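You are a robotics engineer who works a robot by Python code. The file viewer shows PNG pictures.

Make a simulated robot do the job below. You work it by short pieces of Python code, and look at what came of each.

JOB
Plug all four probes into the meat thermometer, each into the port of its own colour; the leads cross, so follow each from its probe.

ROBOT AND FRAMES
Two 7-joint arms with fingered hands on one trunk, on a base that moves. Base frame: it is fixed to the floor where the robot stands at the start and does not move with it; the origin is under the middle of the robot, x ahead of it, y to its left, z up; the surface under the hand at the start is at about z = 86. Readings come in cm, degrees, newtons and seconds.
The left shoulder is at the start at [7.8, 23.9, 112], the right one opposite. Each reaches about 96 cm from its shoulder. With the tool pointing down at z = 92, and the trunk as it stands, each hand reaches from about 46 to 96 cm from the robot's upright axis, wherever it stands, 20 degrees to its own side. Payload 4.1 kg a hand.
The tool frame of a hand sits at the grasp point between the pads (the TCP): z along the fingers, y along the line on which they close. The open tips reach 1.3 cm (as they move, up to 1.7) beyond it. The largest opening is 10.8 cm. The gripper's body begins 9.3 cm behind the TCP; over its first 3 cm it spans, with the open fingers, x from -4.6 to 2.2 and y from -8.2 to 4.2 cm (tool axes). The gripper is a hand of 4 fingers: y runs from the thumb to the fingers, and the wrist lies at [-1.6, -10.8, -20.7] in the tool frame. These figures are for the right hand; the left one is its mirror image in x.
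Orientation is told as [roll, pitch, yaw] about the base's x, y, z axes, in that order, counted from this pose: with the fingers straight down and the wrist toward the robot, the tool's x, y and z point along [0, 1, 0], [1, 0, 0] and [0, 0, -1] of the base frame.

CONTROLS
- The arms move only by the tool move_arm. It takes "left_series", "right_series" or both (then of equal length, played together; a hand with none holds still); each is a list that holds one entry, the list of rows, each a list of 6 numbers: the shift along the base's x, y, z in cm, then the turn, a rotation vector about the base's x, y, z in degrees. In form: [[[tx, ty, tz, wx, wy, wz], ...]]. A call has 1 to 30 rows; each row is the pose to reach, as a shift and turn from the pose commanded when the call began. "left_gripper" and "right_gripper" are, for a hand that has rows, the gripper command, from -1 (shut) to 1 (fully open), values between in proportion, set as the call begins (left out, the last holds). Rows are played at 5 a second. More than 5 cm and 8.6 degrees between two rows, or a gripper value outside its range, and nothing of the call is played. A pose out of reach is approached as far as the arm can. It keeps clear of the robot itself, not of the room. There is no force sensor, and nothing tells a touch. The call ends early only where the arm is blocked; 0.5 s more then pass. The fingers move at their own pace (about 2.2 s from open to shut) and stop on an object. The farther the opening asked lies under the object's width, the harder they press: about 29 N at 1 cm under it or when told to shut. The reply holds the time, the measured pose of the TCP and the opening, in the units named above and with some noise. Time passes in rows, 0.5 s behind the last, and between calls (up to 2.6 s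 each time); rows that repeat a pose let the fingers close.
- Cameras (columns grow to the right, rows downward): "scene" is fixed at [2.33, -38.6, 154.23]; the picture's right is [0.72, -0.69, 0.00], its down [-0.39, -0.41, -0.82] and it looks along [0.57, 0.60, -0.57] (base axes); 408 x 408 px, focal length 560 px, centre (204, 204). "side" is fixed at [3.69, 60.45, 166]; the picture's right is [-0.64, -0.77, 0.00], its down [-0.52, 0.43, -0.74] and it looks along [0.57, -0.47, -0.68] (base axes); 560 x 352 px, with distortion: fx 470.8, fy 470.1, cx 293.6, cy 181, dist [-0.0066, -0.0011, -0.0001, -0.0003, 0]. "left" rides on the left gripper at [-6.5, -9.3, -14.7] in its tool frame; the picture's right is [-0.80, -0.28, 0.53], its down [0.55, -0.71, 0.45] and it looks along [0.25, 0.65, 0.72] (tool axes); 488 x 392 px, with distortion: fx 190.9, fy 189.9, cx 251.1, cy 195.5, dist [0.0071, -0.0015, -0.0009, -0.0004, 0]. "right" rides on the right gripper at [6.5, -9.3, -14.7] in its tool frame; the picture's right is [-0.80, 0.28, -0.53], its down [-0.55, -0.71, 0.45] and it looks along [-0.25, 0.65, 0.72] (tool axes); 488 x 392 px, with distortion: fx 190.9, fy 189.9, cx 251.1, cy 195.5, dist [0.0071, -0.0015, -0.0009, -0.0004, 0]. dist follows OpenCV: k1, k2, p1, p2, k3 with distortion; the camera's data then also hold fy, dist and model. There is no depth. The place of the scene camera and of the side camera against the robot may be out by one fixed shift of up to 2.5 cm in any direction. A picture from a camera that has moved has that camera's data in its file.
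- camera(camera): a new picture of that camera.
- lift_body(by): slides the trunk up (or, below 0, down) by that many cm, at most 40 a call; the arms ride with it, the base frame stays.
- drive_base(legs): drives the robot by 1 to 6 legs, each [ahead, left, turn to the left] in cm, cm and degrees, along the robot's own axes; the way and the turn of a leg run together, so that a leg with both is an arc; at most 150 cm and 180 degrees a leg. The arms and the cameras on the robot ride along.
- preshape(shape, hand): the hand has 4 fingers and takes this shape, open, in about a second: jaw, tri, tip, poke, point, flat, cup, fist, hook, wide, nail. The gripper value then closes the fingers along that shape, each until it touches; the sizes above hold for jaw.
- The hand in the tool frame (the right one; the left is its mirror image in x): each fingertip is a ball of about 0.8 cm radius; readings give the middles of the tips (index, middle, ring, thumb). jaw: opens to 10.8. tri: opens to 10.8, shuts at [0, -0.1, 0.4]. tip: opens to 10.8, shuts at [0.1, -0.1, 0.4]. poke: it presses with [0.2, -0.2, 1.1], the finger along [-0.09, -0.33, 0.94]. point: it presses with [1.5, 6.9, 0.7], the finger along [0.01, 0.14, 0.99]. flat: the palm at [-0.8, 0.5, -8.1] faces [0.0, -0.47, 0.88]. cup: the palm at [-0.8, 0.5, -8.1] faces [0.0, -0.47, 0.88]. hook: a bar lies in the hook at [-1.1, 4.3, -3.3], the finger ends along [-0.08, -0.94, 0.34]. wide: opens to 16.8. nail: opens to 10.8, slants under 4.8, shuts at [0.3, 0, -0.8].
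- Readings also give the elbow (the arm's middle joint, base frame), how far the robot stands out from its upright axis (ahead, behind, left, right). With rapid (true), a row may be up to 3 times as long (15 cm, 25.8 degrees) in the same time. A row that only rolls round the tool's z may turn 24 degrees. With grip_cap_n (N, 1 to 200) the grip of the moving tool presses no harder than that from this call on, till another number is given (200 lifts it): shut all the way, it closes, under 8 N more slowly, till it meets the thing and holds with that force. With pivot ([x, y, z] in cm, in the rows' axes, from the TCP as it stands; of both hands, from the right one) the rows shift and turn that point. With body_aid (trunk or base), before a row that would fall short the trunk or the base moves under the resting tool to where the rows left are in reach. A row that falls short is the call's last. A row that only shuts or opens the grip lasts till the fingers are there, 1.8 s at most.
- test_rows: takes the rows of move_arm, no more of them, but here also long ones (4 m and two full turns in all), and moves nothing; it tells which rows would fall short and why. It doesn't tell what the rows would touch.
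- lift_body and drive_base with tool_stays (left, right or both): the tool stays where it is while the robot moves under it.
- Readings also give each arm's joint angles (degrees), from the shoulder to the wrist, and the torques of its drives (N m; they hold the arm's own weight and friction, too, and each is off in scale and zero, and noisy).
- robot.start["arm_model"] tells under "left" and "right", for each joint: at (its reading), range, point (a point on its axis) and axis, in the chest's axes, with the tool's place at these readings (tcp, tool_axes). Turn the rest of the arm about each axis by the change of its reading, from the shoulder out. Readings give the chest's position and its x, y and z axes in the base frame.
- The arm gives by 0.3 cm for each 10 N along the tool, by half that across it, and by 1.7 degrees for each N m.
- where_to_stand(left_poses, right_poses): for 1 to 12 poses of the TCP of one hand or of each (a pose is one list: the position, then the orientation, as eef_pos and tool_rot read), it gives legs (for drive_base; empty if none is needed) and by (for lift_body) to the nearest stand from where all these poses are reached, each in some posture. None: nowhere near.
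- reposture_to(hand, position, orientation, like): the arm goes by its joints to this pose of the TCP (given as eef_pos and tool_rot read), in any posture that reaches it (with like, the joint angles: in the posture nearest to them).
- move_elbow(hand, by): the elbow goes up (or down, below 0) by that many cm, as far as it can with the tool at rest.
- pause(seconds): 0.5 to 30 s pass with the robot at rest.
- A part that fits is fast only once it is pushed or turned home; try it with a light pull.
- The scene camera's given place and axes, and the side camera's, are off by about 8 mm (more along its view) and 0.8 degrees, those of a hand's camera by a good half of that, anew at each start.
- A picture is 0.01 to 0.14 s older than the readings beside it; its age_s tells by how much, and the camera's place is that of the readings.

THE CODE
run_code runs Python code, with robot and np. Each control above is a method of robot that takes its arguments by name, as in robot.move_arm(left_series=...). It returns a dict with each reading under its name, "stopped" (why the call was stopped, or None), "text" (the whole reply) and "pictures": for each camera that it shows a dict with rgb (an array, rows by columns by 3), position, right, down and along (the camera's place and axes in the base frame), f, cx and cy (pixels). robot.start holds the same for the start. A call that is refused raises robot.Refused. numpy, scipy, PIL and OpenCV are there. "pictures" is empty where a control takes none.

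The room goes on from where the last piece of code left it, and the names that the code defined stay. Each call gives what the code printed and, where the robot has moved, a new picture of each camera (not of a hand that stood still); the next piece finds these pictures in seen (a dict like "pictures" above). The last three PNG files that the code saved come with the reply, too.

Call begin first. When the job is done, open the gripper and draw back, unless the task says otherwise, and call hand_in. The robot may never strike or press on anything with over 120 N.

Request:
begin()

```text
The code runs in /workdir/runs/start0.
time_s: 0.0
left_eef_pos: [49.08, 47.97, 115.36]
left_tool_rot: [0.1, 0.0, 0.0]
left_gripper_width: 10.78
left_shape: jaw
left_fingertips: [[-0.9, 6.09, 0.5], [1.01, 6.16, 0.37], [2.8, 6.19, -0.04], [0.71, -6.14, 0.28]]
left_joint angles: [20.5, 90.1, 21.7, 122.3, 90.0, -95.1, 37.6]
left_joint torques: [9.36, 18.13, 7.47, -1.46, -1.27, 0.66, -0.04]
left_elbow: [13.97, 61.76, 114.81]
right_eef_pos: [57.58, 2.14, 114.49]
right_tool_rot: [-0.1, 0.2, 0.0]
right_gripper_width: 10.77
right_shape: jaw
right_fingertips: [[0.84, 6.11, 0.37], [-0.97, 6.25, 0.38], [-2.81, 6.26, -0.03], [-0.62, -6.1, 0.26]]
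right_joint angles: [107.2, 41.7, -63.6, 94.0, -102.5, 95.5, -106.1]
right_joint torques: [20.93, 6.13, 8.9, -2.5, -0.08, -0.37, -0.23]
right_elbow: [42.77, -32.32, 129.77]
trunk travel left (down, up): [-62.5, 31.5]
robot x, y, heading: [-0.16, -0.07, 0.0]
stands out: [65.7, 28.9, 69.2, 38.8]
chest position: [0.53, 0.22, 111.76]
chest axes: [[1.0, 0.0, -0.0035], [0.0, 1.0, -0.0018], [0.0035, 0.0018, 1.0]]
at 0 s; pictures: scene, right, left, side
```

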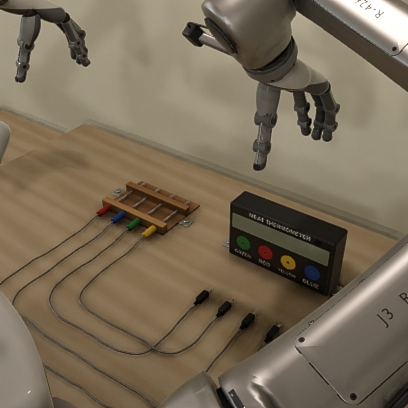

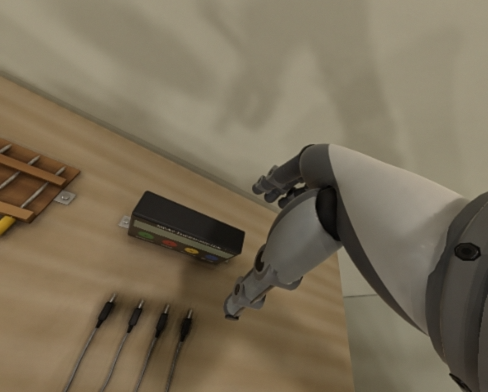

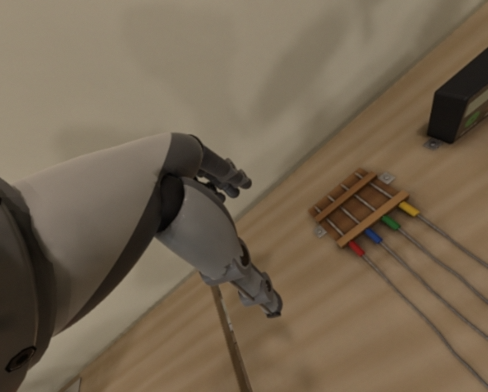

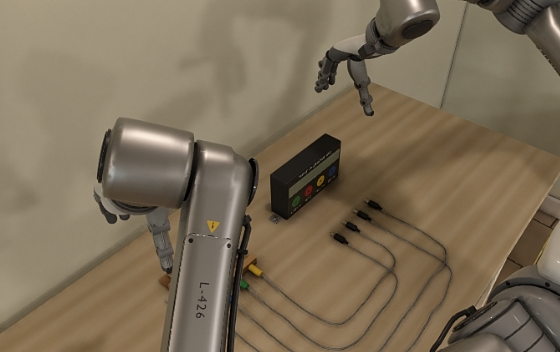

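```python
from PIL import Image
import cv2, os
print(robot.start.keys())
for k,p in robot.start['pictures'].items():
    print(k,{a:b for a,b in p.items() if a!='rgb'})
def up(p,name,box=None,s=3):
    im=Image.fromarray(p['rgb'].astype(np.uint8))
    if box: im=im.crop(box)
    im=im.resize((int(im.width*s),int(im.height*s)),Image.LANCZOS)
    im.save(name)
P=robot.start['pictures']
up(P['scene'],'a.png',(0,150,408,408),3.5)
up(P['side'],'b.png',(200,110,560,352),4)
print(robot.start['arm_model'])
```

```text
dict_keys(['stopped', 'text', 'time_s', 'left_eef_pos', 'left_tool_rot', 'left_gripper_width', 'left_shape', 'left_fingertips', 'left_joint angles', 'left_joint torques', 'left_elbow', 'right_eef_pos', 'right_tool_rot', 'right_gripper_width', 'right_shape', 'right_fingertips', 'right_joint angles', 'right_joint torques', 'right_elbow', 'trunk travel left (down, up)', 'robot x, y, heading', 'stands out', 'chest position', 'chest axes', 'pictures', 'arm_model'])
scene {'position': array([  2.33, -38.6 , 154.23]), 'right': array([ 0.7233, -0.6906,  0.    ]), 'down': array([-0.3905, -0.409 , -0.8248]), 'along': array([ 0.5696,  0.5965, -0.5655]), 'f': 560.5, 'cx': 204.0, 'cy': 204.0, 'age_s': 0.031}
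right {'position': array([ 48.34,   8.7 , 129.31]), 'right': array([ 0.2836, -0.7984,  0.5312]), 'down': array([-0.7067, -0.5484, -0.447 ]), 'along': array([ 0.6482, -0.2486, -0.7197]), 'f': 190.9, 'cx': 251.1, 'cy': 195.5, 'fy': 189.9, 'dist': array([ 0.0071, -0.0015, -0.0009, -0.0004,  0.    ]), 'model': 'radial', 'age_s': 0.043}
left {'position': array([ 39.78,  41.37, 130.32]), 'right': array([-0.2828, -0.7983, -0.5317]), 'down': array([-0.7063,  0.5484, -0.4477]), 'along': array([ 0.649 ,  0.2489, -0.7189]), 'f': 190.9, 'cx': 251.1, 'cy': 195.5, 'fy': 189.9, 'dist': array([ 0.0071, -0.0015, -0.0009, -0.0004,  0.    ]), 'model': 'radial', 'age_s': 0.045}
side {'position': array([  3.69,  60.45, 166.  ]), 'right': array([-0.6417, -0.767 ,  0.    ]), 'down': array([-0.5177,  0.4332, -0.7378]), 'along': array([ 0.5659, -0.4734, -0.675 ]), 'f': 470.8, 'cx': 293.6, 'cy': 181.0, 'fy': 470.1, 'dist': array([-0.0066, -0.0011, -0.0001, -0.0003,  0.    ]), 'model': 'radial', 'age_s': 0.046}
{'left': {'at': [20.49, 90.13, 21.71, 122.28, 90.0, -95.08, 37.55], 'range': [[-66.0, 170.0], [-23.0, 147.0], [-147.0, 147.0], [2.0, 144.0], [-164.0, 164.0], [-115.0, 115.0], [-172.0, 172.0]], 'point': [[6.61, 16.36, 0.08], [7.37, 23.68, 0.23], [8.55, 35.1, 0.49], [13.65, 61.47, 3.17], [21.24, 57.54, 10.12], [37.29, 49.04, 24.84], [40.63, 49.05, 20.47]], 'axis': [[0.001, -0.9548, -0.2973], [0.9356, -0.1041, 0.3375], [-0.1026, -0.9945, -0.0221], [0.66, -0.0514, -0.7495], [-0.5744, 0.6085, -0.5476], [-0.4842, -0.7919, -0.372], [-0.6066, -0.0026, 0.795]], 'slides': [False, False, False, False, False, False, False], 'tcp': [48.24, 47.48, 4.21], 'tool_axes': [[-0.0005, 1.0, 0.0029], [1.0, 0.0005, 0.006], [0.006, 0.0029, -1.0]]}, 'right': {'at': [107.2, 41.72, -63.57, 93.97, -102.51, 95.46, -106.12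], 'range': [[-66.0, 170.0], [-23.0, 147.0], [-147.0, 147.0], [2.0, 144.0], [-164.0, 164.0], [-115.0, 115.0], [-172.0, 172.0]], 'point': [[6.61, -16.77, 0.02], [8.68, -23.3, 2.71], [18.64, -26.95, 7.1], [42.6, -32.52, 18.2], [47.09, -23.22, 22.06], [45.75, 0.05, 23.79], [49.08, 0.06, 19.42]], 'axis': [[-0.001, -0.9559, 0.2938], [0.299, -0.2806, -0.9121], [0.8677, -0.3178, 0.3822], [-0.4445, -0.1518, 0.8828], [0.1619, 0.9557, 0.2459], [-0.7638, 0.2791, -0.582], [0.6066, 0.0022, -0.795]], 'slides': [False, False, False, False, False, False, False], 'tcp': [56.69, 1.73, 3.16], 'tool_axes': [[-0.0002, 1.0, 0.0027], [1.0, 0.0002, 0.006], [0.006, 0.0027, -1.0]]}}
at 0 s; pictures: a.png, b.png
```

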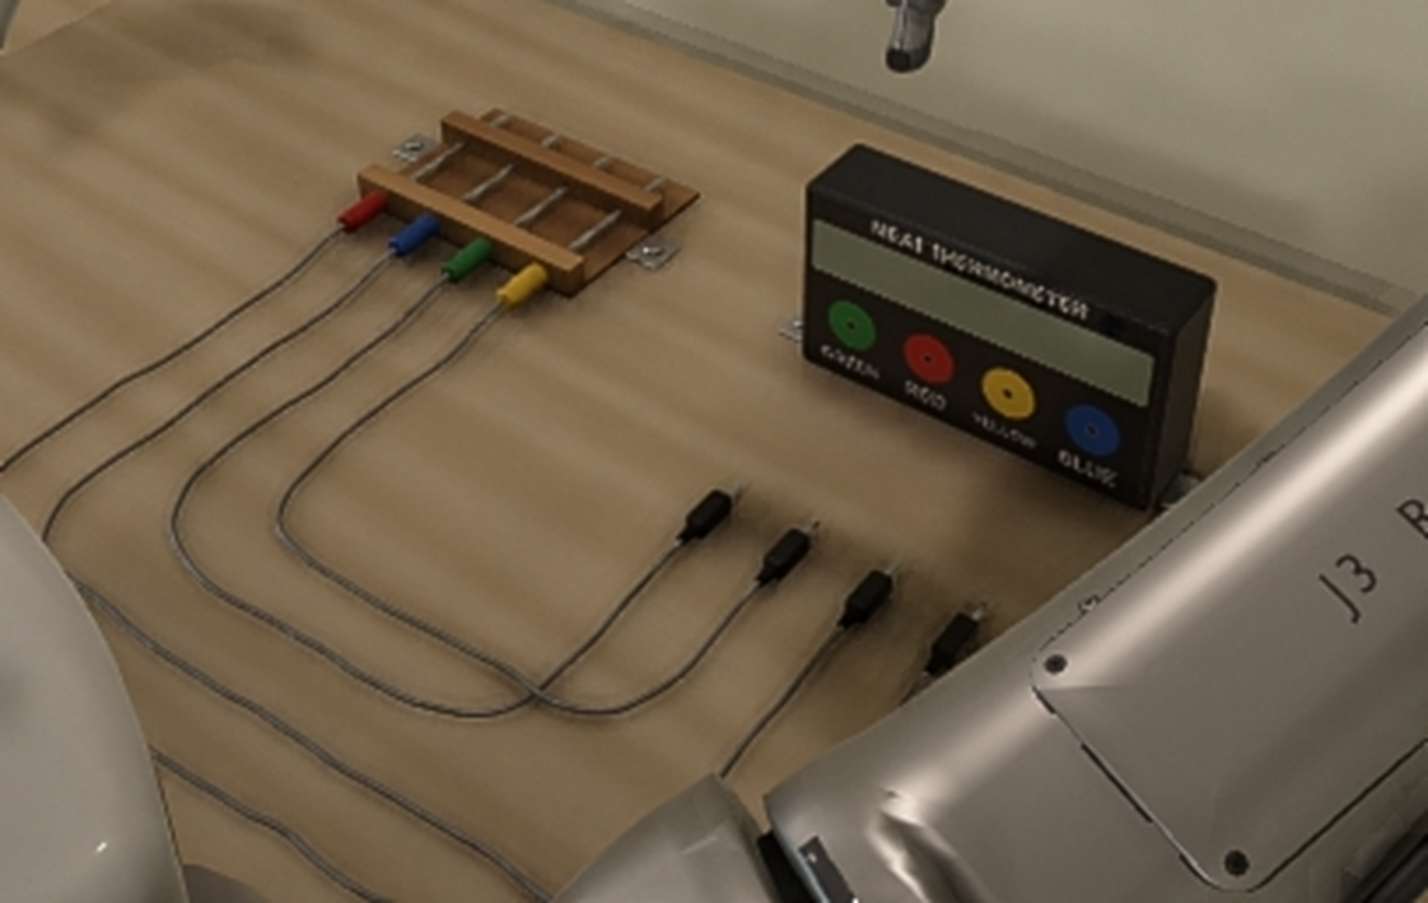

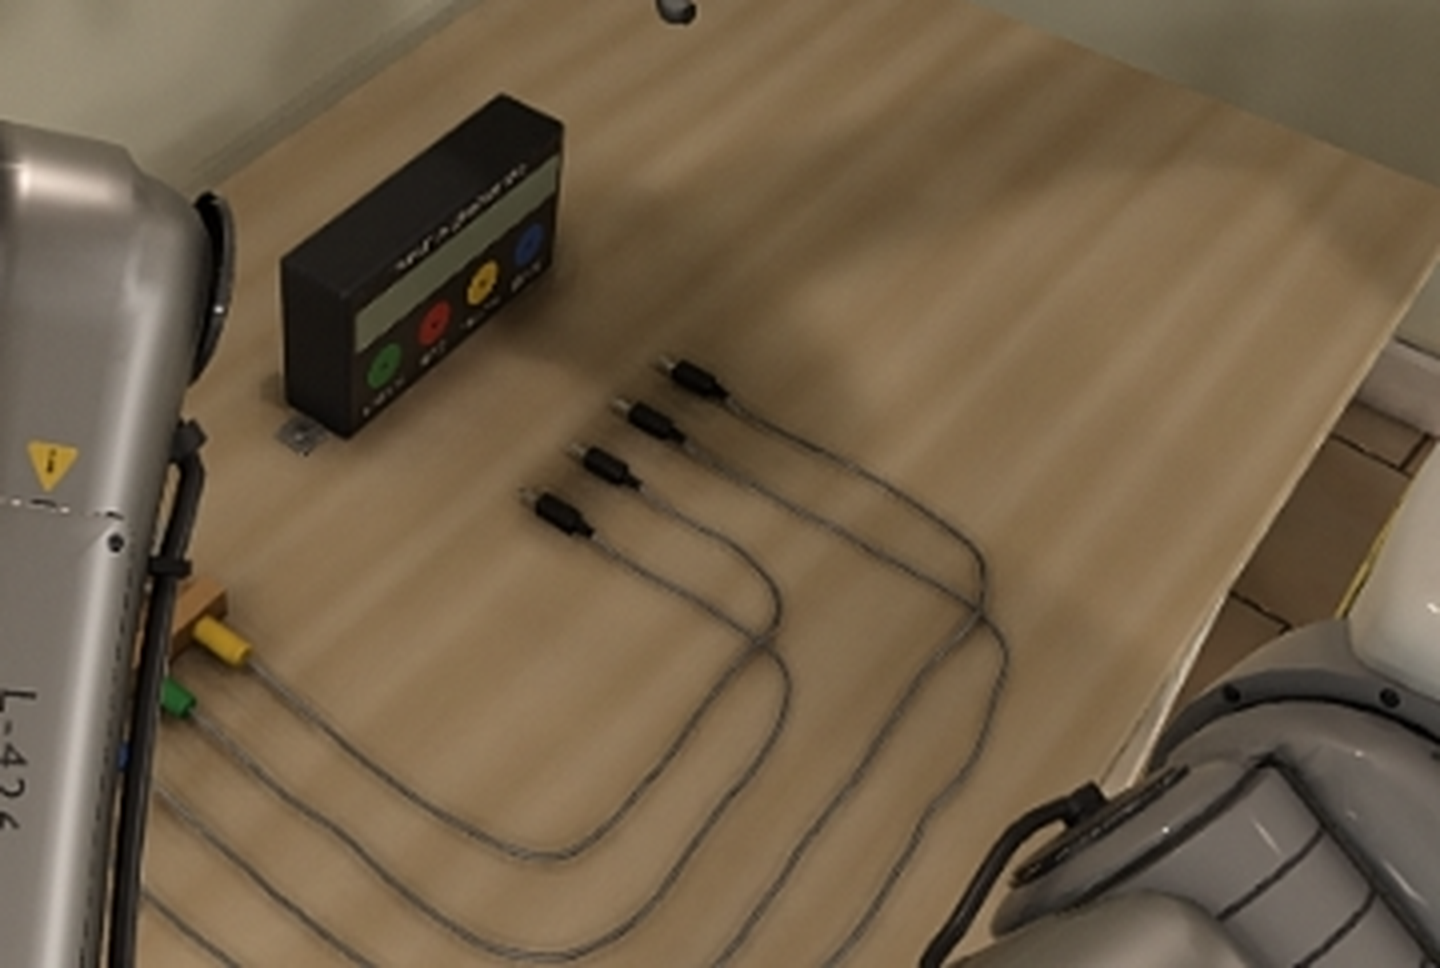

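```python
from scipy.spatial.transform import Rotation as Rot
def K(p):
    return np.array([[p['f'],0,p['cx']],[0,p.get('fy',p['f']),p['cy']],[0,0,1.]]), np.array(p.get('dist',np.zeros(5)),float)
def Rc(p): return np.array([p['right'],p['down'],p['along']],float).T
def ray(p,uv):
    k,d=K(p)
    n=cv2.undistortPoints(np.array([[uv]],float),k,d)[0,0]
    v=Rc(p)@np.array([n[0],n[1],1.]); return np.array(p['position'],float),v/np.linalg.norm(v)
def onz(p,uv,z):
    o,v=ray(p,uv); return o+v*(z-o[2])/v[2]
def proj(p,X):
    k,d=K(p); X=np.atleast_2d(X)
    Xc=(X-p['position'])@Rc(p)
    return cv2.projectPoints(Xc.astype(float),np.zeros(3),np.zeros(3),k,d)[0][:,0]
def tri(obs):
    A=np.zeros((3,3));b=np.zeros(3);rs=[]
    for p,uv in obs:
        o,v=ray(p,uv);M=np.eye(3)-np.outer(v,v);A+=M;b+=M@o;rs.append((o,M))
    X=np.linalg.solve(A,b)
    return X,[round(float(np.linalg.norm(M@(X-o))),2) for o,M in rs]
np.set_printoptions(precision=2,suppress=True,linewidth=160)
sc=lambda u,v:((u+.5)/3.5-.5,(v+.5)/3.5+150-.5)
sd=lambda u,v:((u+.5)/4+200-.5,(v+.5)/4+110-.5)
for n,a,b,c in [('green',(851,324),(384,365),(146,236)),('red',(928,358),(433,323),(169,243)),('yel',(1008,392),(482,283),(191,250)),('blue',(1092,430),(528,245),(211,257)),
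  ('p1',(708,514),(557,511),(105,311)),('p2',(786,554),(605,464),(134,317)),('p3',(868,596),(648,418),(162,322)),('p4',(955,641),(693,377),(186,327))]:
    print(n,tri([(P['scene'],sc(*a)),(P['side'],sd(*b))]),tri([(P['scene'],sc(*a)),(P['side'],sd(*b)),(P['right'],c)]))
up(P['right'],'a.png',(40,170,300,392),5)
```

```text
green (array([60.36, 12.69, 92.77]), [0.43, 0.43]) (array([60.03, 12.06, 92.83]), [0.72, 0.75, 1.03])
red (array([61.23,  8.33, 92.67]), [0.43, 0.43]) (array([60.82,  7.89, 92.83]), [0.62, 0.65, 0.79])
yel (array([61.96,  3.93, 92.71]), [0.47, 0.47]) (array([61.54,  3.62, 92.92]), [0.63, 0.6, 0.63])
blue (array([62.75, -0.49, 92.63]), [0.47, 0.47]) (array([62.27, -0.67, 92.86]), [0.66, 0.52, 0.56])
p1 (array([48.49, 10.53, 89.25]), [0.31, 0.31]) (array([48.47, 10.1 , 89.24]), [0.46, 0.5, 0.63])
p2 (array([49.26,  6.15, 89.24]), [0.33, 0.33]) (array([49.15,  5.84, 89.35]), [0.39, 0.47, 0.48])
p3 (array([50.15,  1.81, 89.19]), [0.28, 0.28]) (array([49.96,  1.52, 89.39]), [0.33, 0.47, 0.48])
p4 (array([50.89, -2.63, 89.13]), [0.36, 0.36]) (array([50.64, -2.79, 89.35]), [0.41, 0.44, 0.35])
at 0 s; pictures: a.png
```

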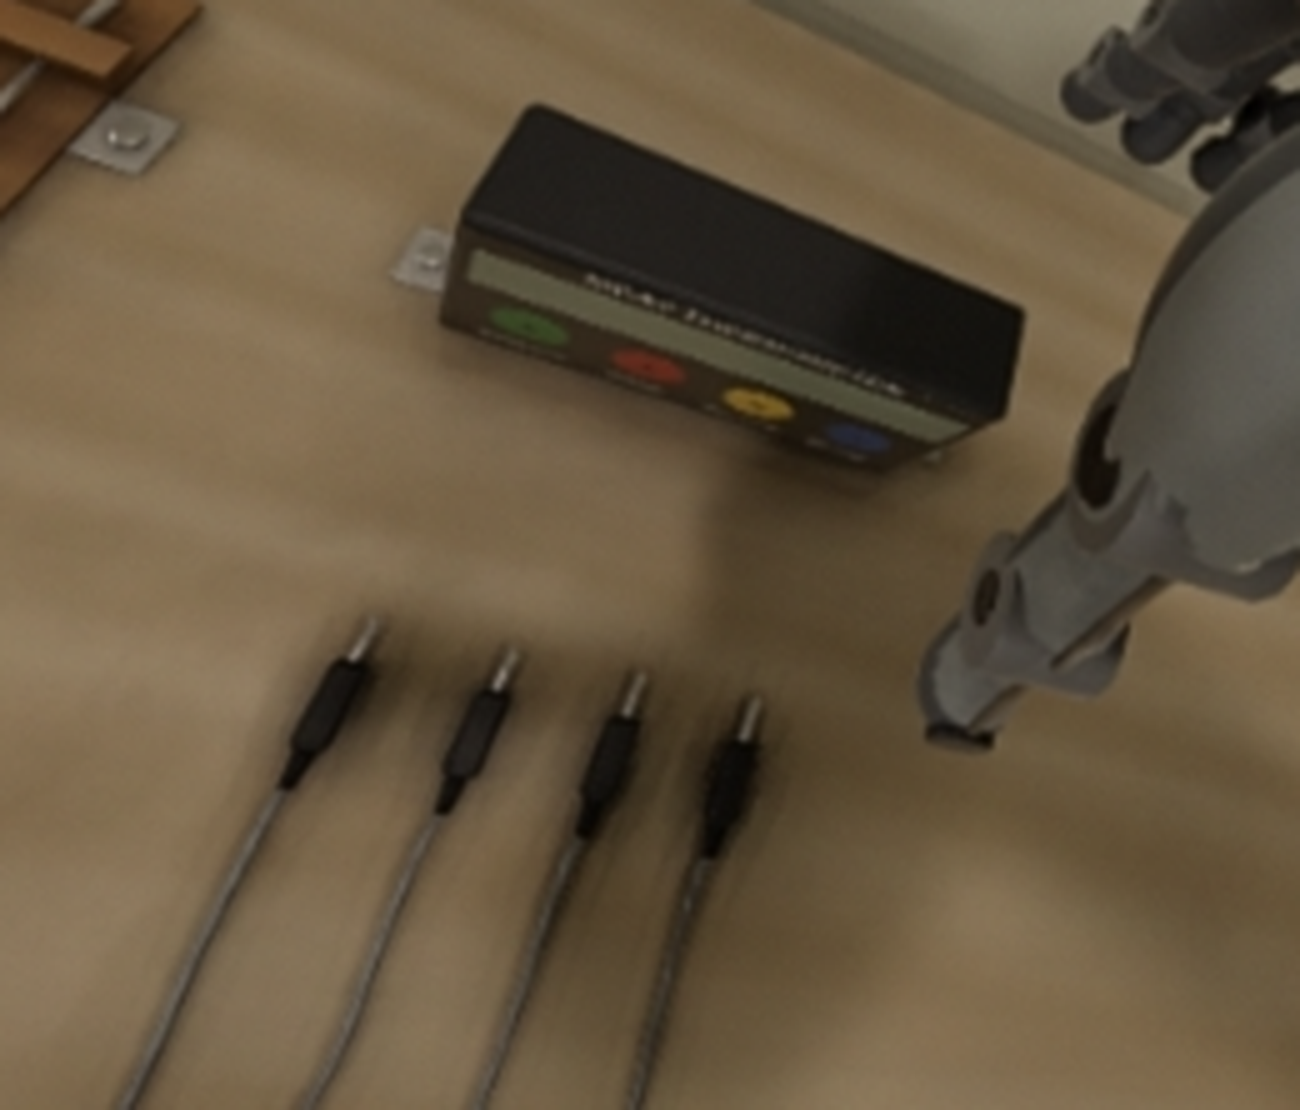

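```python
def ortho(p,z,xr=(15,80),yr=(-20,55),s=12):
    xs=np.arange(xr[1],xr[0],-1/s); ys=np.arange(yr[1],yr[0],-1/s)
    X,Y=np.meshgrid(xs,ys,indexing='ij')
    pts=np.stack([X,Y,np.full_like(X,z)],-1).reshape(-1,3)
    Xc=(pts-p['position'])@Rc(p); k,d=K(p)
    x=Xc[:,0]/Xc[:,2];y=Xc[:,1]/Xc[:,2];r2=x*x+y*y
    f=1+d[0]*r2+d[1]*r2*r2
    xd=x*f+2*d[2]*x*y+d[3]*(r2+2*x*x);yd=y*f+d[2]*(r2+2*y*y)+2*d[3]*x*y
    u=(k[0,0]*xd+k[0,2]);v=(k[1,1]*yd+k[1,2])
    bad=(Xc[:,2]<=0)|(r2>4);u[bad]=-9;v[bad]=-9
    return cv2.remap(p['rgb'].astype(np.uint8),u.reshape(X.shape).astype(np.float32),v.reshape(X.shape).astype(np.float32),cv2.INTER_CUBIC)
a=np.hstack([ortho(P['scene'],88.7,s=9),ortho(P['side'],88.7,s=9)])
b=np.hstack([ortho(P['left'],88.7,s=9),ortho(P['right'],88.7,s=9)])
Image.fromarray(np.vstack([a,b])).save('a.png')
```

```text
at 0 s; pictures: a.png
```

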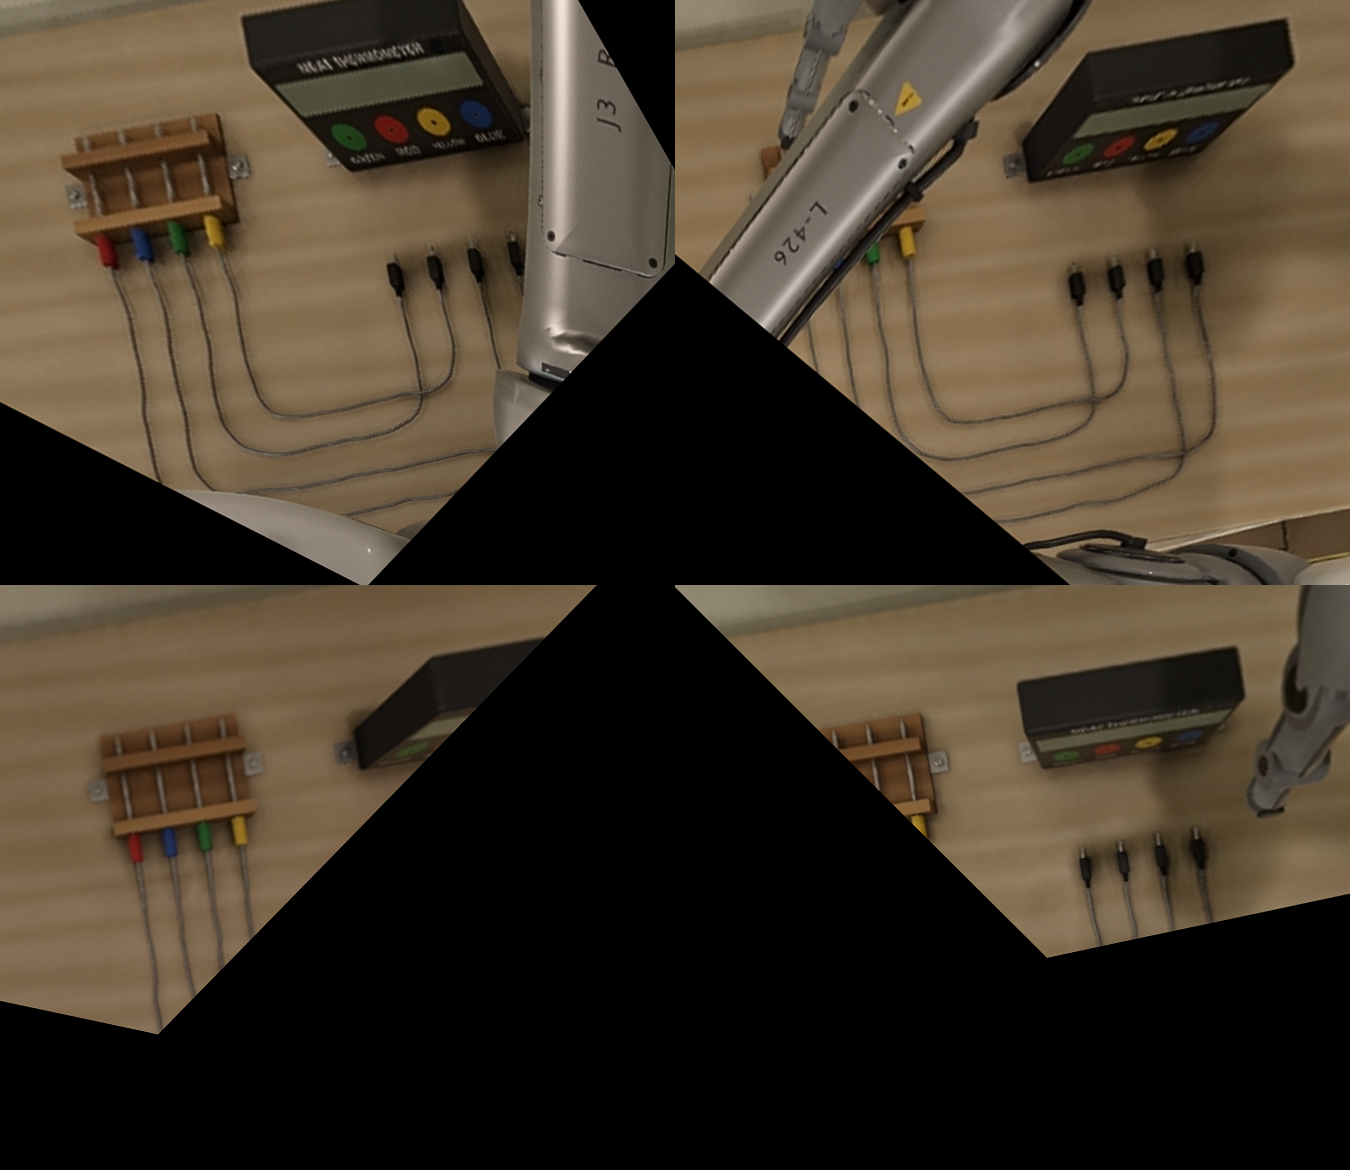

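```python
import time
R0=np.array([[0,1,0],[1,0,0],[0,0,-1.]]).T
def rpy2R(r): return Rot.from_euler('xyz',r,degrees=True).as_matrix()@R0
def R2rpy(R): return Rot.from_matrix(R@R0.T).as_euler('xyz',degrees=True)
last=robot.start
CMD={h:[np.array(last[h+'_eef_pos'],float),rpy2R(last[h+'_tool_rot'])] for h in('left','right')}
def meas(h,r=None):
    r=r or last
    return np.array(r[h+'_eef_pos'],float),rpy2R(r[h+'_tool_rot'])
def sync(h): CMD[h]=list(meas(h))
def mkrows(h,pos,R,step=3,astep=6,hold=0):
    p0,Ra=CMD[h]; d=np.array(pos,float)-p0; w=Rot.from_matrix(R@Ra.T).as_rotvec(degrees=True)
    n=max(1,int(np.ceil(max(np.linalg.norm(d)/step,np.linalg.norm(w)/astep))))
    rows=[list(np.r_[d,w]*(i+1)/n) for i in range(n)]
    return [[float(x) for x in r] for r in rows+[rows[-1]]*hold]
def goto(h,pos=None,R=None,grip=None,step=3,astep=6,hold=0,quiet=False,**kw):
    global last
    pos=CMD[h][0].copy() if pos is None else np.array(pos,float)
    R=CMD[h][1].copy() if R is None else (rpy2R(R) if np.ndim(R)==1 else np.array(R))
    while True:
        rows=mkrows(h,pos,R,step,astep,hold); more=len(rows)>30; rows=rows[:30]
        a={h+'_series':[rows]}
        if grip is not None: a[h+'_gripper']=float(grip)
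        last=robot.move_arm(**a,**kw)
        e=np.array(rows[-1]); CMD[h]=[CMD[h][0]+e[:3],Rot.from_rotvec(e[3:],degrees=True).as_matrix()@CMD[h][1]]
        if last['stopped'] or not more: break
    p,Rm=meas(h)
    if not quiet or last['stopped']:
        print(h,'pos',p,'err',p-pos,'rot',np.array(last[h+'_tool_rot']),'rerr',Rot.from_matrix(Rm@R.T).as_rotvec(degrees=True),'w',last[h+'_gripper_width'],'stopped',last['stopped'])
    if last['stopped']: print(last['text'][:600]); sync(h)
    return last
def test(h,pos,R):
    R=rpy2R(R) if np.ndim(R)==1 else R
    rows=mkrows(h,pos,R,8,12)
    return robot.test_rows(**{h+'_series':[rows]})['text']
print(test('left',[42,48,112],[0,0,-80]))
print(test('right',[50,0,105],[0,0,100]))
print(test('right',[50,0,105],[0,0,-80]))
```

```text
every row is in reach
left fingertips at the last pose, as now bent (base frame): [[42.0, 41.7, 111.8], [43.9, 42.0, 111.8], [45.7, 42.2, 112.2], [41.4, 54.0, 112.0]]
right hand would fall short: row 7, 8, 9 (row 7: joint 7 at its end (1 is at the shoulder); short by 1.5 cm and 13.0 degrees; another posture of the arm reaches the last pose; with body_aid the robot looks for a place from which the rows are in reach)
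right fingertips at the last pose, as now bent (base frame): [[47.8, 5.7, 104.8], [49.7, 6.2, 104.8], [51.5, 6.5, 105.1], [51.5, -6.0, 104.9]]
every row is in reach
right fingertips at the last pose, as now bent (base frame): [[51.7, -6.0, 104.8], [49.9, -6.4, 104.8], [48.1, -6.7, 105.2], [48.0, 5.8, 104.9]]
at 0 s; pictures: scene, side
```

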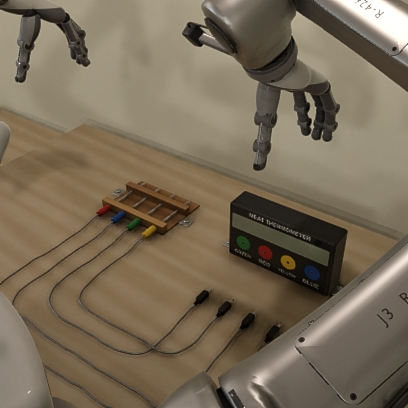

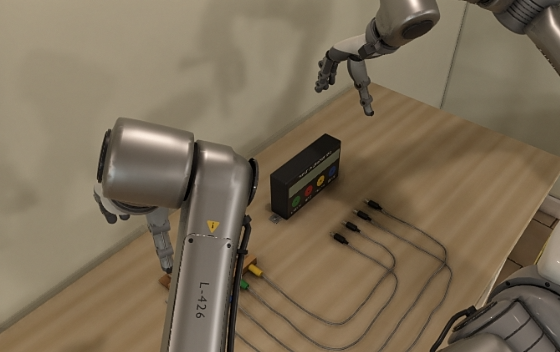

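```python
r=goto('left',[44,42,112],[0,0,-80])
print(r['text'])
up(r['pictures']['left'],'a.png',None,2.5)
```

```text
left pos [ 43.71  41.96 112.21] err [-0.29 -0.04  0.21] rot [  0.   -0.1 -80. ] rerr [-0.1  -0.02  0.  ] w 10.78 stopped None
time_s: 4.0
left_eef_pos: [43.71, 41.96, 112.21]
left_tool_rot: [0.0, -0.1, -80.0]
left_gripper_width: 10.78
left_shape: jaw
left_fingertips: [[-0.9, 6.09, 0.5], [1.05, 6.26, 0.5], [2.8, 6.19, -0.04], [0.71, -6.14, 0.28]]
left_joint angles: [28.2, 84.4, 17.8, 111.7, 131.0, -101.9, -31.1]
left_joint torques: [10.77, 17.11, 7.29, -0.26, -0.19, 0.61, 0.11]
left_elbow: [17.09, 61.18, 112.36]
right_eef_pos: [57.56, 2.11, 114.5]
right_tool_rot: [-0.1, 0.2, 0.0]
right_gripper_width: 10.77
right_shape: jaw
right_fingertips: [[0.84, 6.11, 0.37], [-0.97, 6.25, 0.38], [-2.81, 6.26, -0.03], [-0.62, -6.1, 0.26]]
right_joint angles: [107.2, 41.7, -63.6, 94.0, -102.5, 95.5, -106.1]
right_joint torques: [20.45, 6.33, 9.2, -2.18, 0.08, -0.23, -0.22]
right_elbow: [43.02, -32.11, 129.98]
left joints allow a turn about the tool's z of: [50.0, -210.0]
trunk travel left (down, up): [-62.5, 31.5]
robot x, y, heading: [-0.16, -0.07, 0.0]
stands out: [65.7, 28.9, 68.8, 38.9]
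chest position: [0.48, 0.19, 111.92]
chest axes: [[1.0, 0.0, -0.0035], [0.0, 1.0, -0.0018], [0.0035, 0.0018, 1.0]]
Traceback (most recent call last):
  File "code5", line 4, in <module>
    up(r['pictures']['left'],'a.png',None,2.5)
       ~~~~~~~~~~~~~^^^^^^^^
KeyError: 'left'
at 4 s; pictures: scene, left, side
```

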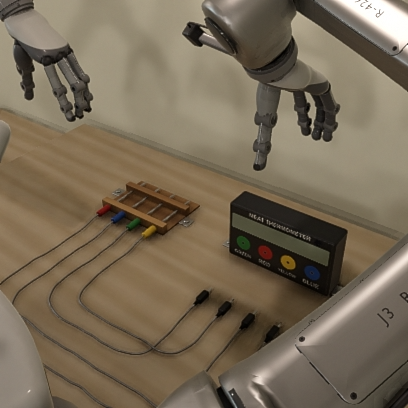

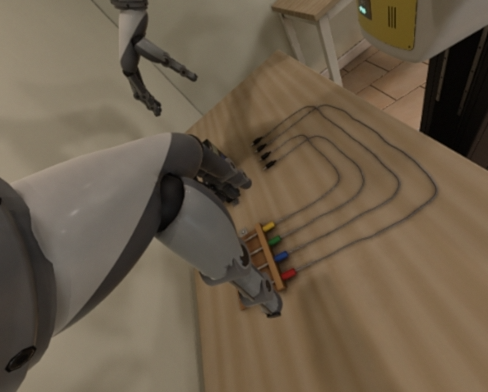

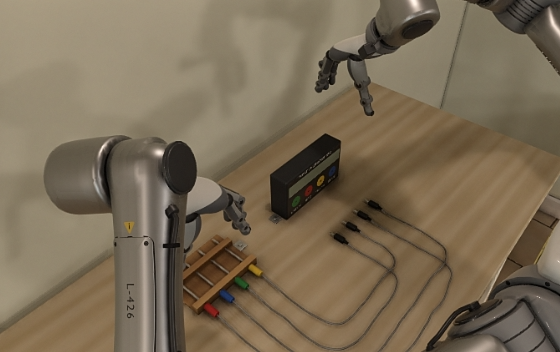

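```python
def cam(c):
    r=robot.camera(camera=c); p=r['pictures'][c]; p=dict(p); p['r']={k:v for k,v in r.items() if k!='pictures'}
    return p
up(seen['left'],'a.png',(230,80,460,310),4)
def g2(w): return w/10.8*2-1
def crop(p,box,s):
    im=Image.fromarray(p['rgb'].astype(np.uint8)).crop(box); return np.array(im.resize((int(im.width*s),int(im.height*s)),Image.LANCZOS))
ims=[];ims2=[]
for sh in['tri','tip','nail']:
    robot.preshape(shape=sh,hand='right')
    goto('right',grip=g2(1.4),hold=10)
    print(sh,last['right_fingertips'],last['right_gripper_width'])
    ims.append(crop(cam('scene'),(200,30,360,190),3)); ims2.append(crop(cam('right'),(180,110,420,350),2))
Image.fromarray(np.vstack([np.hstack(ims),np.hstack(ims2)])).save('b.png')
```

```text
right pos [ 57.46   2.1  114.57] err [-0.12 -0.04  0.08] rot [-0.1  0.2  0. ] rerr [0. 0. 0.] w 1.31 stopped None
tri [[0.91, 1.45, 0.44], [-1.0, 1.49, 0.44], [-2.71, -0.75, -5.98], [-0.06, -1.6, 0.27]] 1.31
right pos [ 57.48   2.1  114.57] err [-0.1  -0.04  0.08] rot [-0.1  0.2  0. ] rerr [0. 0. 0.] w 1.47 stopped None
tip [[0.08, 1.5, 0.49], [-1.02, -0.45, -5.15], [-2.71, -0.75, -5.98], [-0.02, -1.63, 0.28]] 1.47
right pos [ 57.48   2.1  114.57] err [-0.1  -0.04  0.08] rot [-0.1  0.2  0. ] rerr [0. 0. 0.] w 1.32 stopped None
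nail [[0.29, 1.38, -0.71], [-0.91, -0.41, -5.12], [-2.73, -0.72, -5.89], [0.06, -1.56, -0.86]] 1.32
at 20 s; pictures: scene, right, side, a.png, b.png
```

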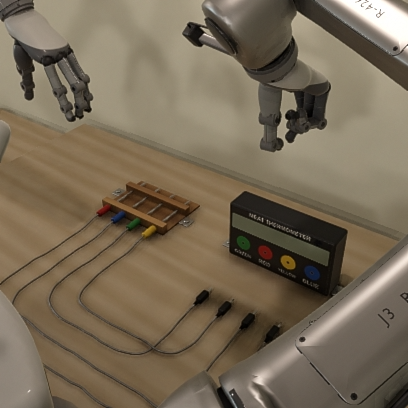

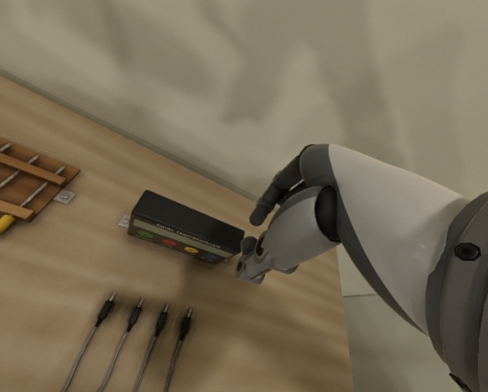

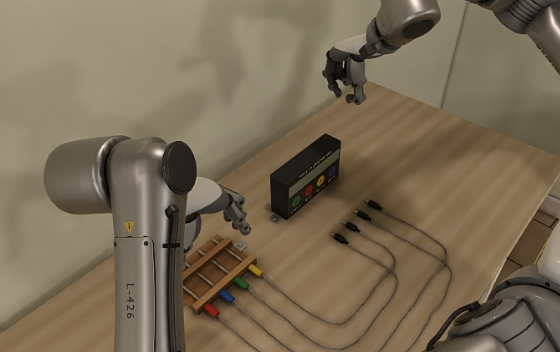

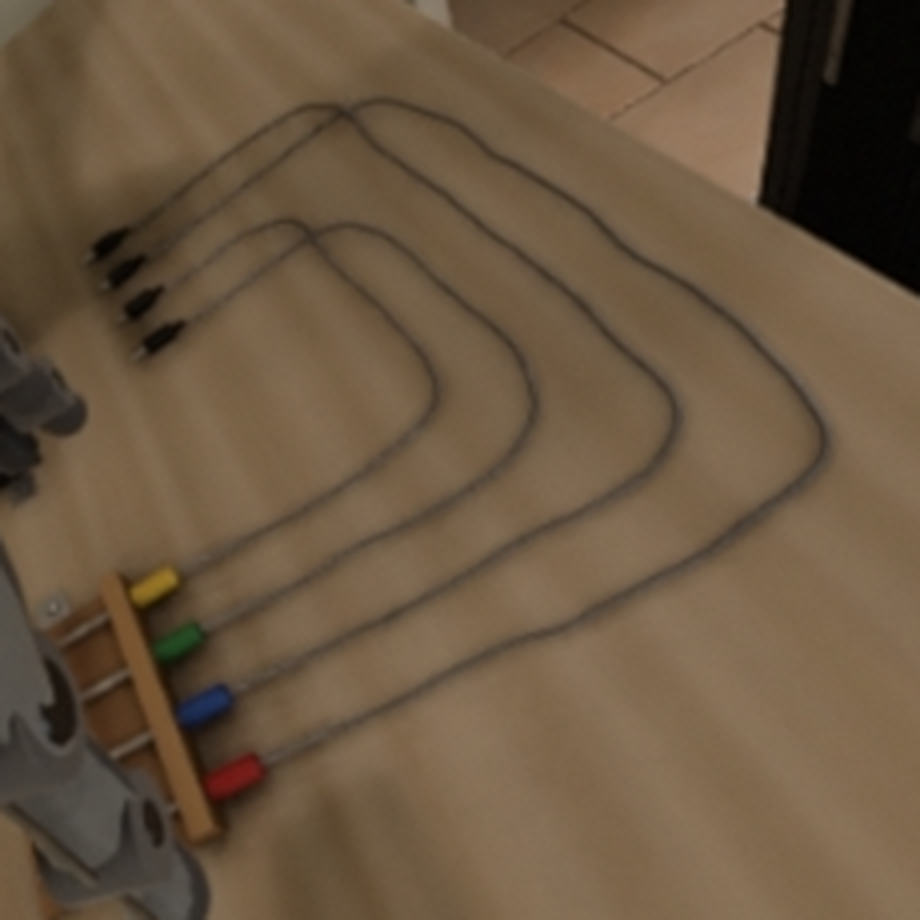

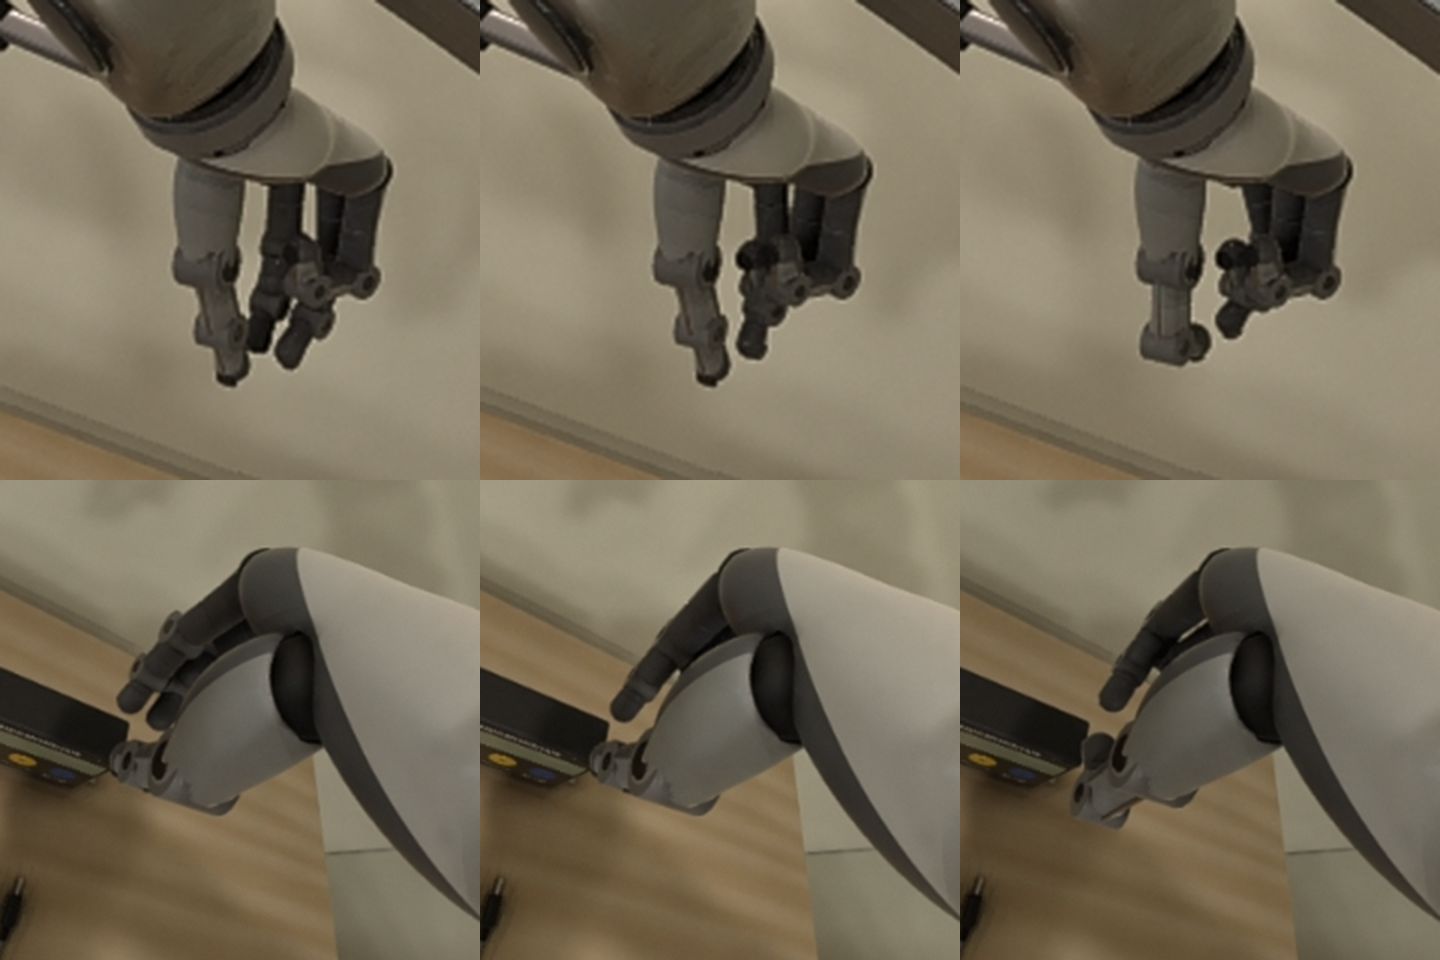

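```python
robot.preshape(shape='tip',hand='right')
def RB(yaw=10,tilt=20,roll=0):
    n=np.array([np.cos(np.radians(yaw)),np.sin(np.radians(yaw)),0]);u=np.array([0,0,1.]);t=np.radians(tilt)
    x=np.cos(t)*n+np.sin(t)*u; z=np.sin(t)*n-np.cos(t)*u
    return Rot.from_rotvec(n*np.radians(roll)).as_matrix()@np.array([x,np.cross(z,x),z]).T
VR=[]
def shot(h,store,n=2):
    ps=[cam(h) for i in range(n)]
    p=dict(ps[-1]); p['rgb']=np.mean([q['rgb'] for q in ps],0)
    p['tp']=np.mean([meas(h,q['r'])[0] for q in ps],0); p['tR']=Rot.from_matrix([meas(h,q['r'])[1] for q in ps]).mean().as_matrix()
    if store is not None: store.append(p)
    return p
goto('right',grip=g2(3.0),hold=3)
shot('right',VR)
for pos,R in [([50,3,104],rpy2R([0,0,0])),([48,3,100],rpy2R([0,-20,-20])),([46,0,100],RB(45,20))]:
    print(test('right',pos,R)[:200])
    goto('right',pos,R,hold=2); shot('right',VR)
print(last['right_joint angles'],last['right_elbow'])
print(test('right',[46,2,99],RB(10,20)))
Image.fromarray(np.vstack([np.hstack([VR[0]['rgb'],VR[1]['rgb']]),np.hstack([VR[2]['rgb'],VR[3]['rgb']])]).astype(np.uint8)).save('a.png')
```

```text
right pos [ 57.48   2.1  114.57] err [-0.1  -0.04  0.08] rot [-0.1  0.2  0. ] rerr [0. 0. 0.] w 2.95 stopped None
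Traceback (most recent call last):
  File "code7", line 15, in <module>
    shot('right',VR)
    ~~~~^^^^^^^^^^^^
  File "code7", line 11, in shot
    p['tp']=np.mean([meas(h,q['r'])[0] for q in ps],0); p['tR']=Rot.from_matrix([meas(h,q['r'])[1] for q in ps]).mean().as_matrix()
                     ~~~~^^^^^^^^^^
  File "code4", line 11, in meas
    return np.array(r[h+'_eef_pos'],float),rpy2R(r[h+'_tool_rot'])
                    ~^^^^^^^^^^^^^^
KeyError: 'right_eef_pos'
at 24 s; pictures: scene, right, side
```

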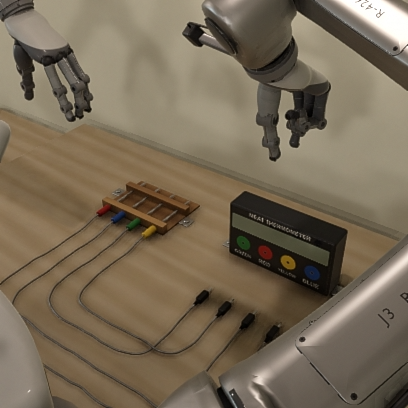

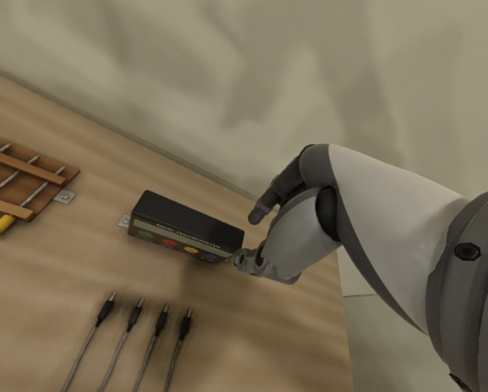

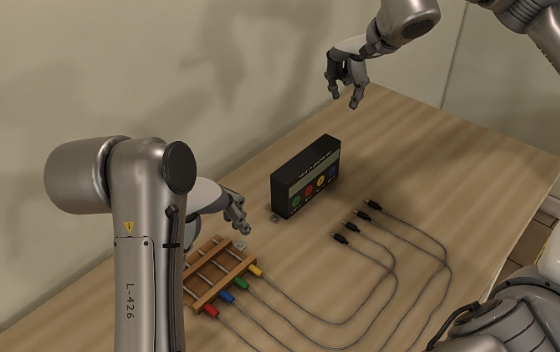

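```python
for i in range(4):
    p=cam('right'); print(p['position'],np.round(p['along'],4).tolist(),p['age_s'],p['rgb'].astype(float).mean())
print(p['r'])
p0,R=meas('right'); print((p['position']-p0)@R, np.round(R.T@Rc(p),4).tolist())
```

```text
[ 48.16   8.6  129.48] [0.6484, -0.25, -0.7191] 0.024 111.31437318779972
[ 48.16   8.6  129.48] [0.6484, -0.25, -0.7191] 0.024 100.07568724210996
[ 48.16   8.6  129.48] [0.6484, -0.25, -0.7191] 0.024 104.9267574857812
[ 48.16   8.6  129.48] [0.6484, -0.25, -0.7191] 0.024 120.23935855079736
{'stopped': None, 'text': 'taken', 'taken': ''}
[  6.47  -9.37 -14.89] [[-0.7991, -0.5473, -0.2487], [0.2804, -0.7054, 0.6509], [-0.5318, 0.4503, 0.7173]]
at 24 s; pictures: none, as the robot has not moved
```

```python
def avgpic(c,n=3):
    ps=[cam(c) for i in range(n)]
    p=dict(ps[-1]); m=[q['rgb'].astype(float) for q in ps]
    p['rgb']=np.mean(m,0); return p
def shot(h,store=None,n=3):
    global last
    ps=[];ms=[]
    for i in range(n):
        last=robot.pause(seconds=0.5); ms.append(meas(h)); ps.append(cam(h))
    p=dict(ps[-1]); p['rgb']=np.mean([q['rgb'].astype(float) for q in ps],0)
    p['position']=np.mean([q['position'] for q in ps],0)
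    Rm=Rot.from_matrix([Rc(q) for q in ps]).mean().as_matrix(); p['right'],p['down'],p['along']=Rm.T
    p['tp']=np.mean([m[0] for m in ms],0); p['tR']=Rot.from_matrix([m[1] for m in ms]).mean().as_matrix()
    p['sd']=np.std([q['position'] for q in ps],0); p['h']=h; p['tips']=np.array(last[h+'_fingertips'])
    if store is not None: store.append(p)
    return p
VR=[]
p=shot('right',VR); print(p['sd'],(p['position']-p['tp'])@p['tR'])
for pos,R in [([50,3,104],rpy2R([0,0,0])),([48,3,100],rpy2R([0,-20,-20])),([46,0,100],RB(45,20))]:
    t=test('right',pos,R); print(t[:200])
    if not t.startswith('every'): break
    goto('right',pos,R,hold=2); p=shot('right',VR); print(p['sd'],(p['position']-p['tp'])@p['tR'])
print(last['right_joint angles'],last['right_elbow'])
print(test('right',[46,2,99],RB(10,20)))
def sheet(ps,name,cols=2):
    ims=[np.clip(p['rgb'] if isinstance(p,dict) else p,0,255).astype(np.uint8) for p in ps]
    while len(ims)%cols: ims.append(np.zeros_like(ims[0]))
    Image.fromarray(np.vstack([np.hstack(ims[i:i+cols]) for i in range(0,len(ims),cols)])).save(name)
sheet(VR,'a.png')
```

```text
[0. 0. 0.] [  6.47  -9.37 -14.89]
every row is in reach
right fingertips at the last pose, as now bent (base frame): [[52.0, 2.9, 103.7], [49.4, 2.0, 109.2], [49.1, 0.2, 110.1], [47.5, 2.8, 103.8]]
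right pos [ 49.94   2.67 104.32] err [-0.06 -0.33  0.32] rot [-0.1 -0.1  0.1] rerr [-0.1 -0.1  0.1] w 2.95 stopped None
[0. 0. 0.] [  6.49  -9.18 -14.81]
every row is in reach
right fingertips at the last pose, as now bent (base frame): [[49.9, 2.1, 100.5], [45.5, 2.8, 104.8], [44.3, 1.3, 105.5], [45.8, 3.5, 99.1]]
right pos [ 47.84   3.   100.31] err [-0.16  0.    0.31] rot [  0.  -20.1 -19.8] rerr [-0.03 -0.09  0.2 ] w 2.95 stopped None
[0. 0. 0.] [  6.59  -9.27 -14.68]
every row is in reach
right fingertips at the last pose, as now bent (base frame): [[47.4, -1.6, 99.8], [43.7, -1.6, 104.6], [42.0, -2.8, 104.8], [44.2, 1.5, 99.8]]
right pos [ 45.77  -0.11 100.3 ] err [-0.23 -0.11  0.3 ] rot [ 20.2   0.  -45.1] rerr [ 0.14 -0.14 -0.1 ] w 2.95 stopped None
[0. 0. 0.] [  6.58  -9.16 -14.66]
[116.4, 35.8, -87.4, 124.0, -100.4, 95.3, -17.4] [42.31, -26.93, 133.22]
every row is in reach
right fingertips at the last pose, as now bent (base frame): [[46.3, -0.3, 98.8], [43.2, 1.9, 103.6], [41.1, 1.8, 103.8], [45.4, 4.2, 98.8]]
at 35 s; pictures: scene, right, side, a.png
```

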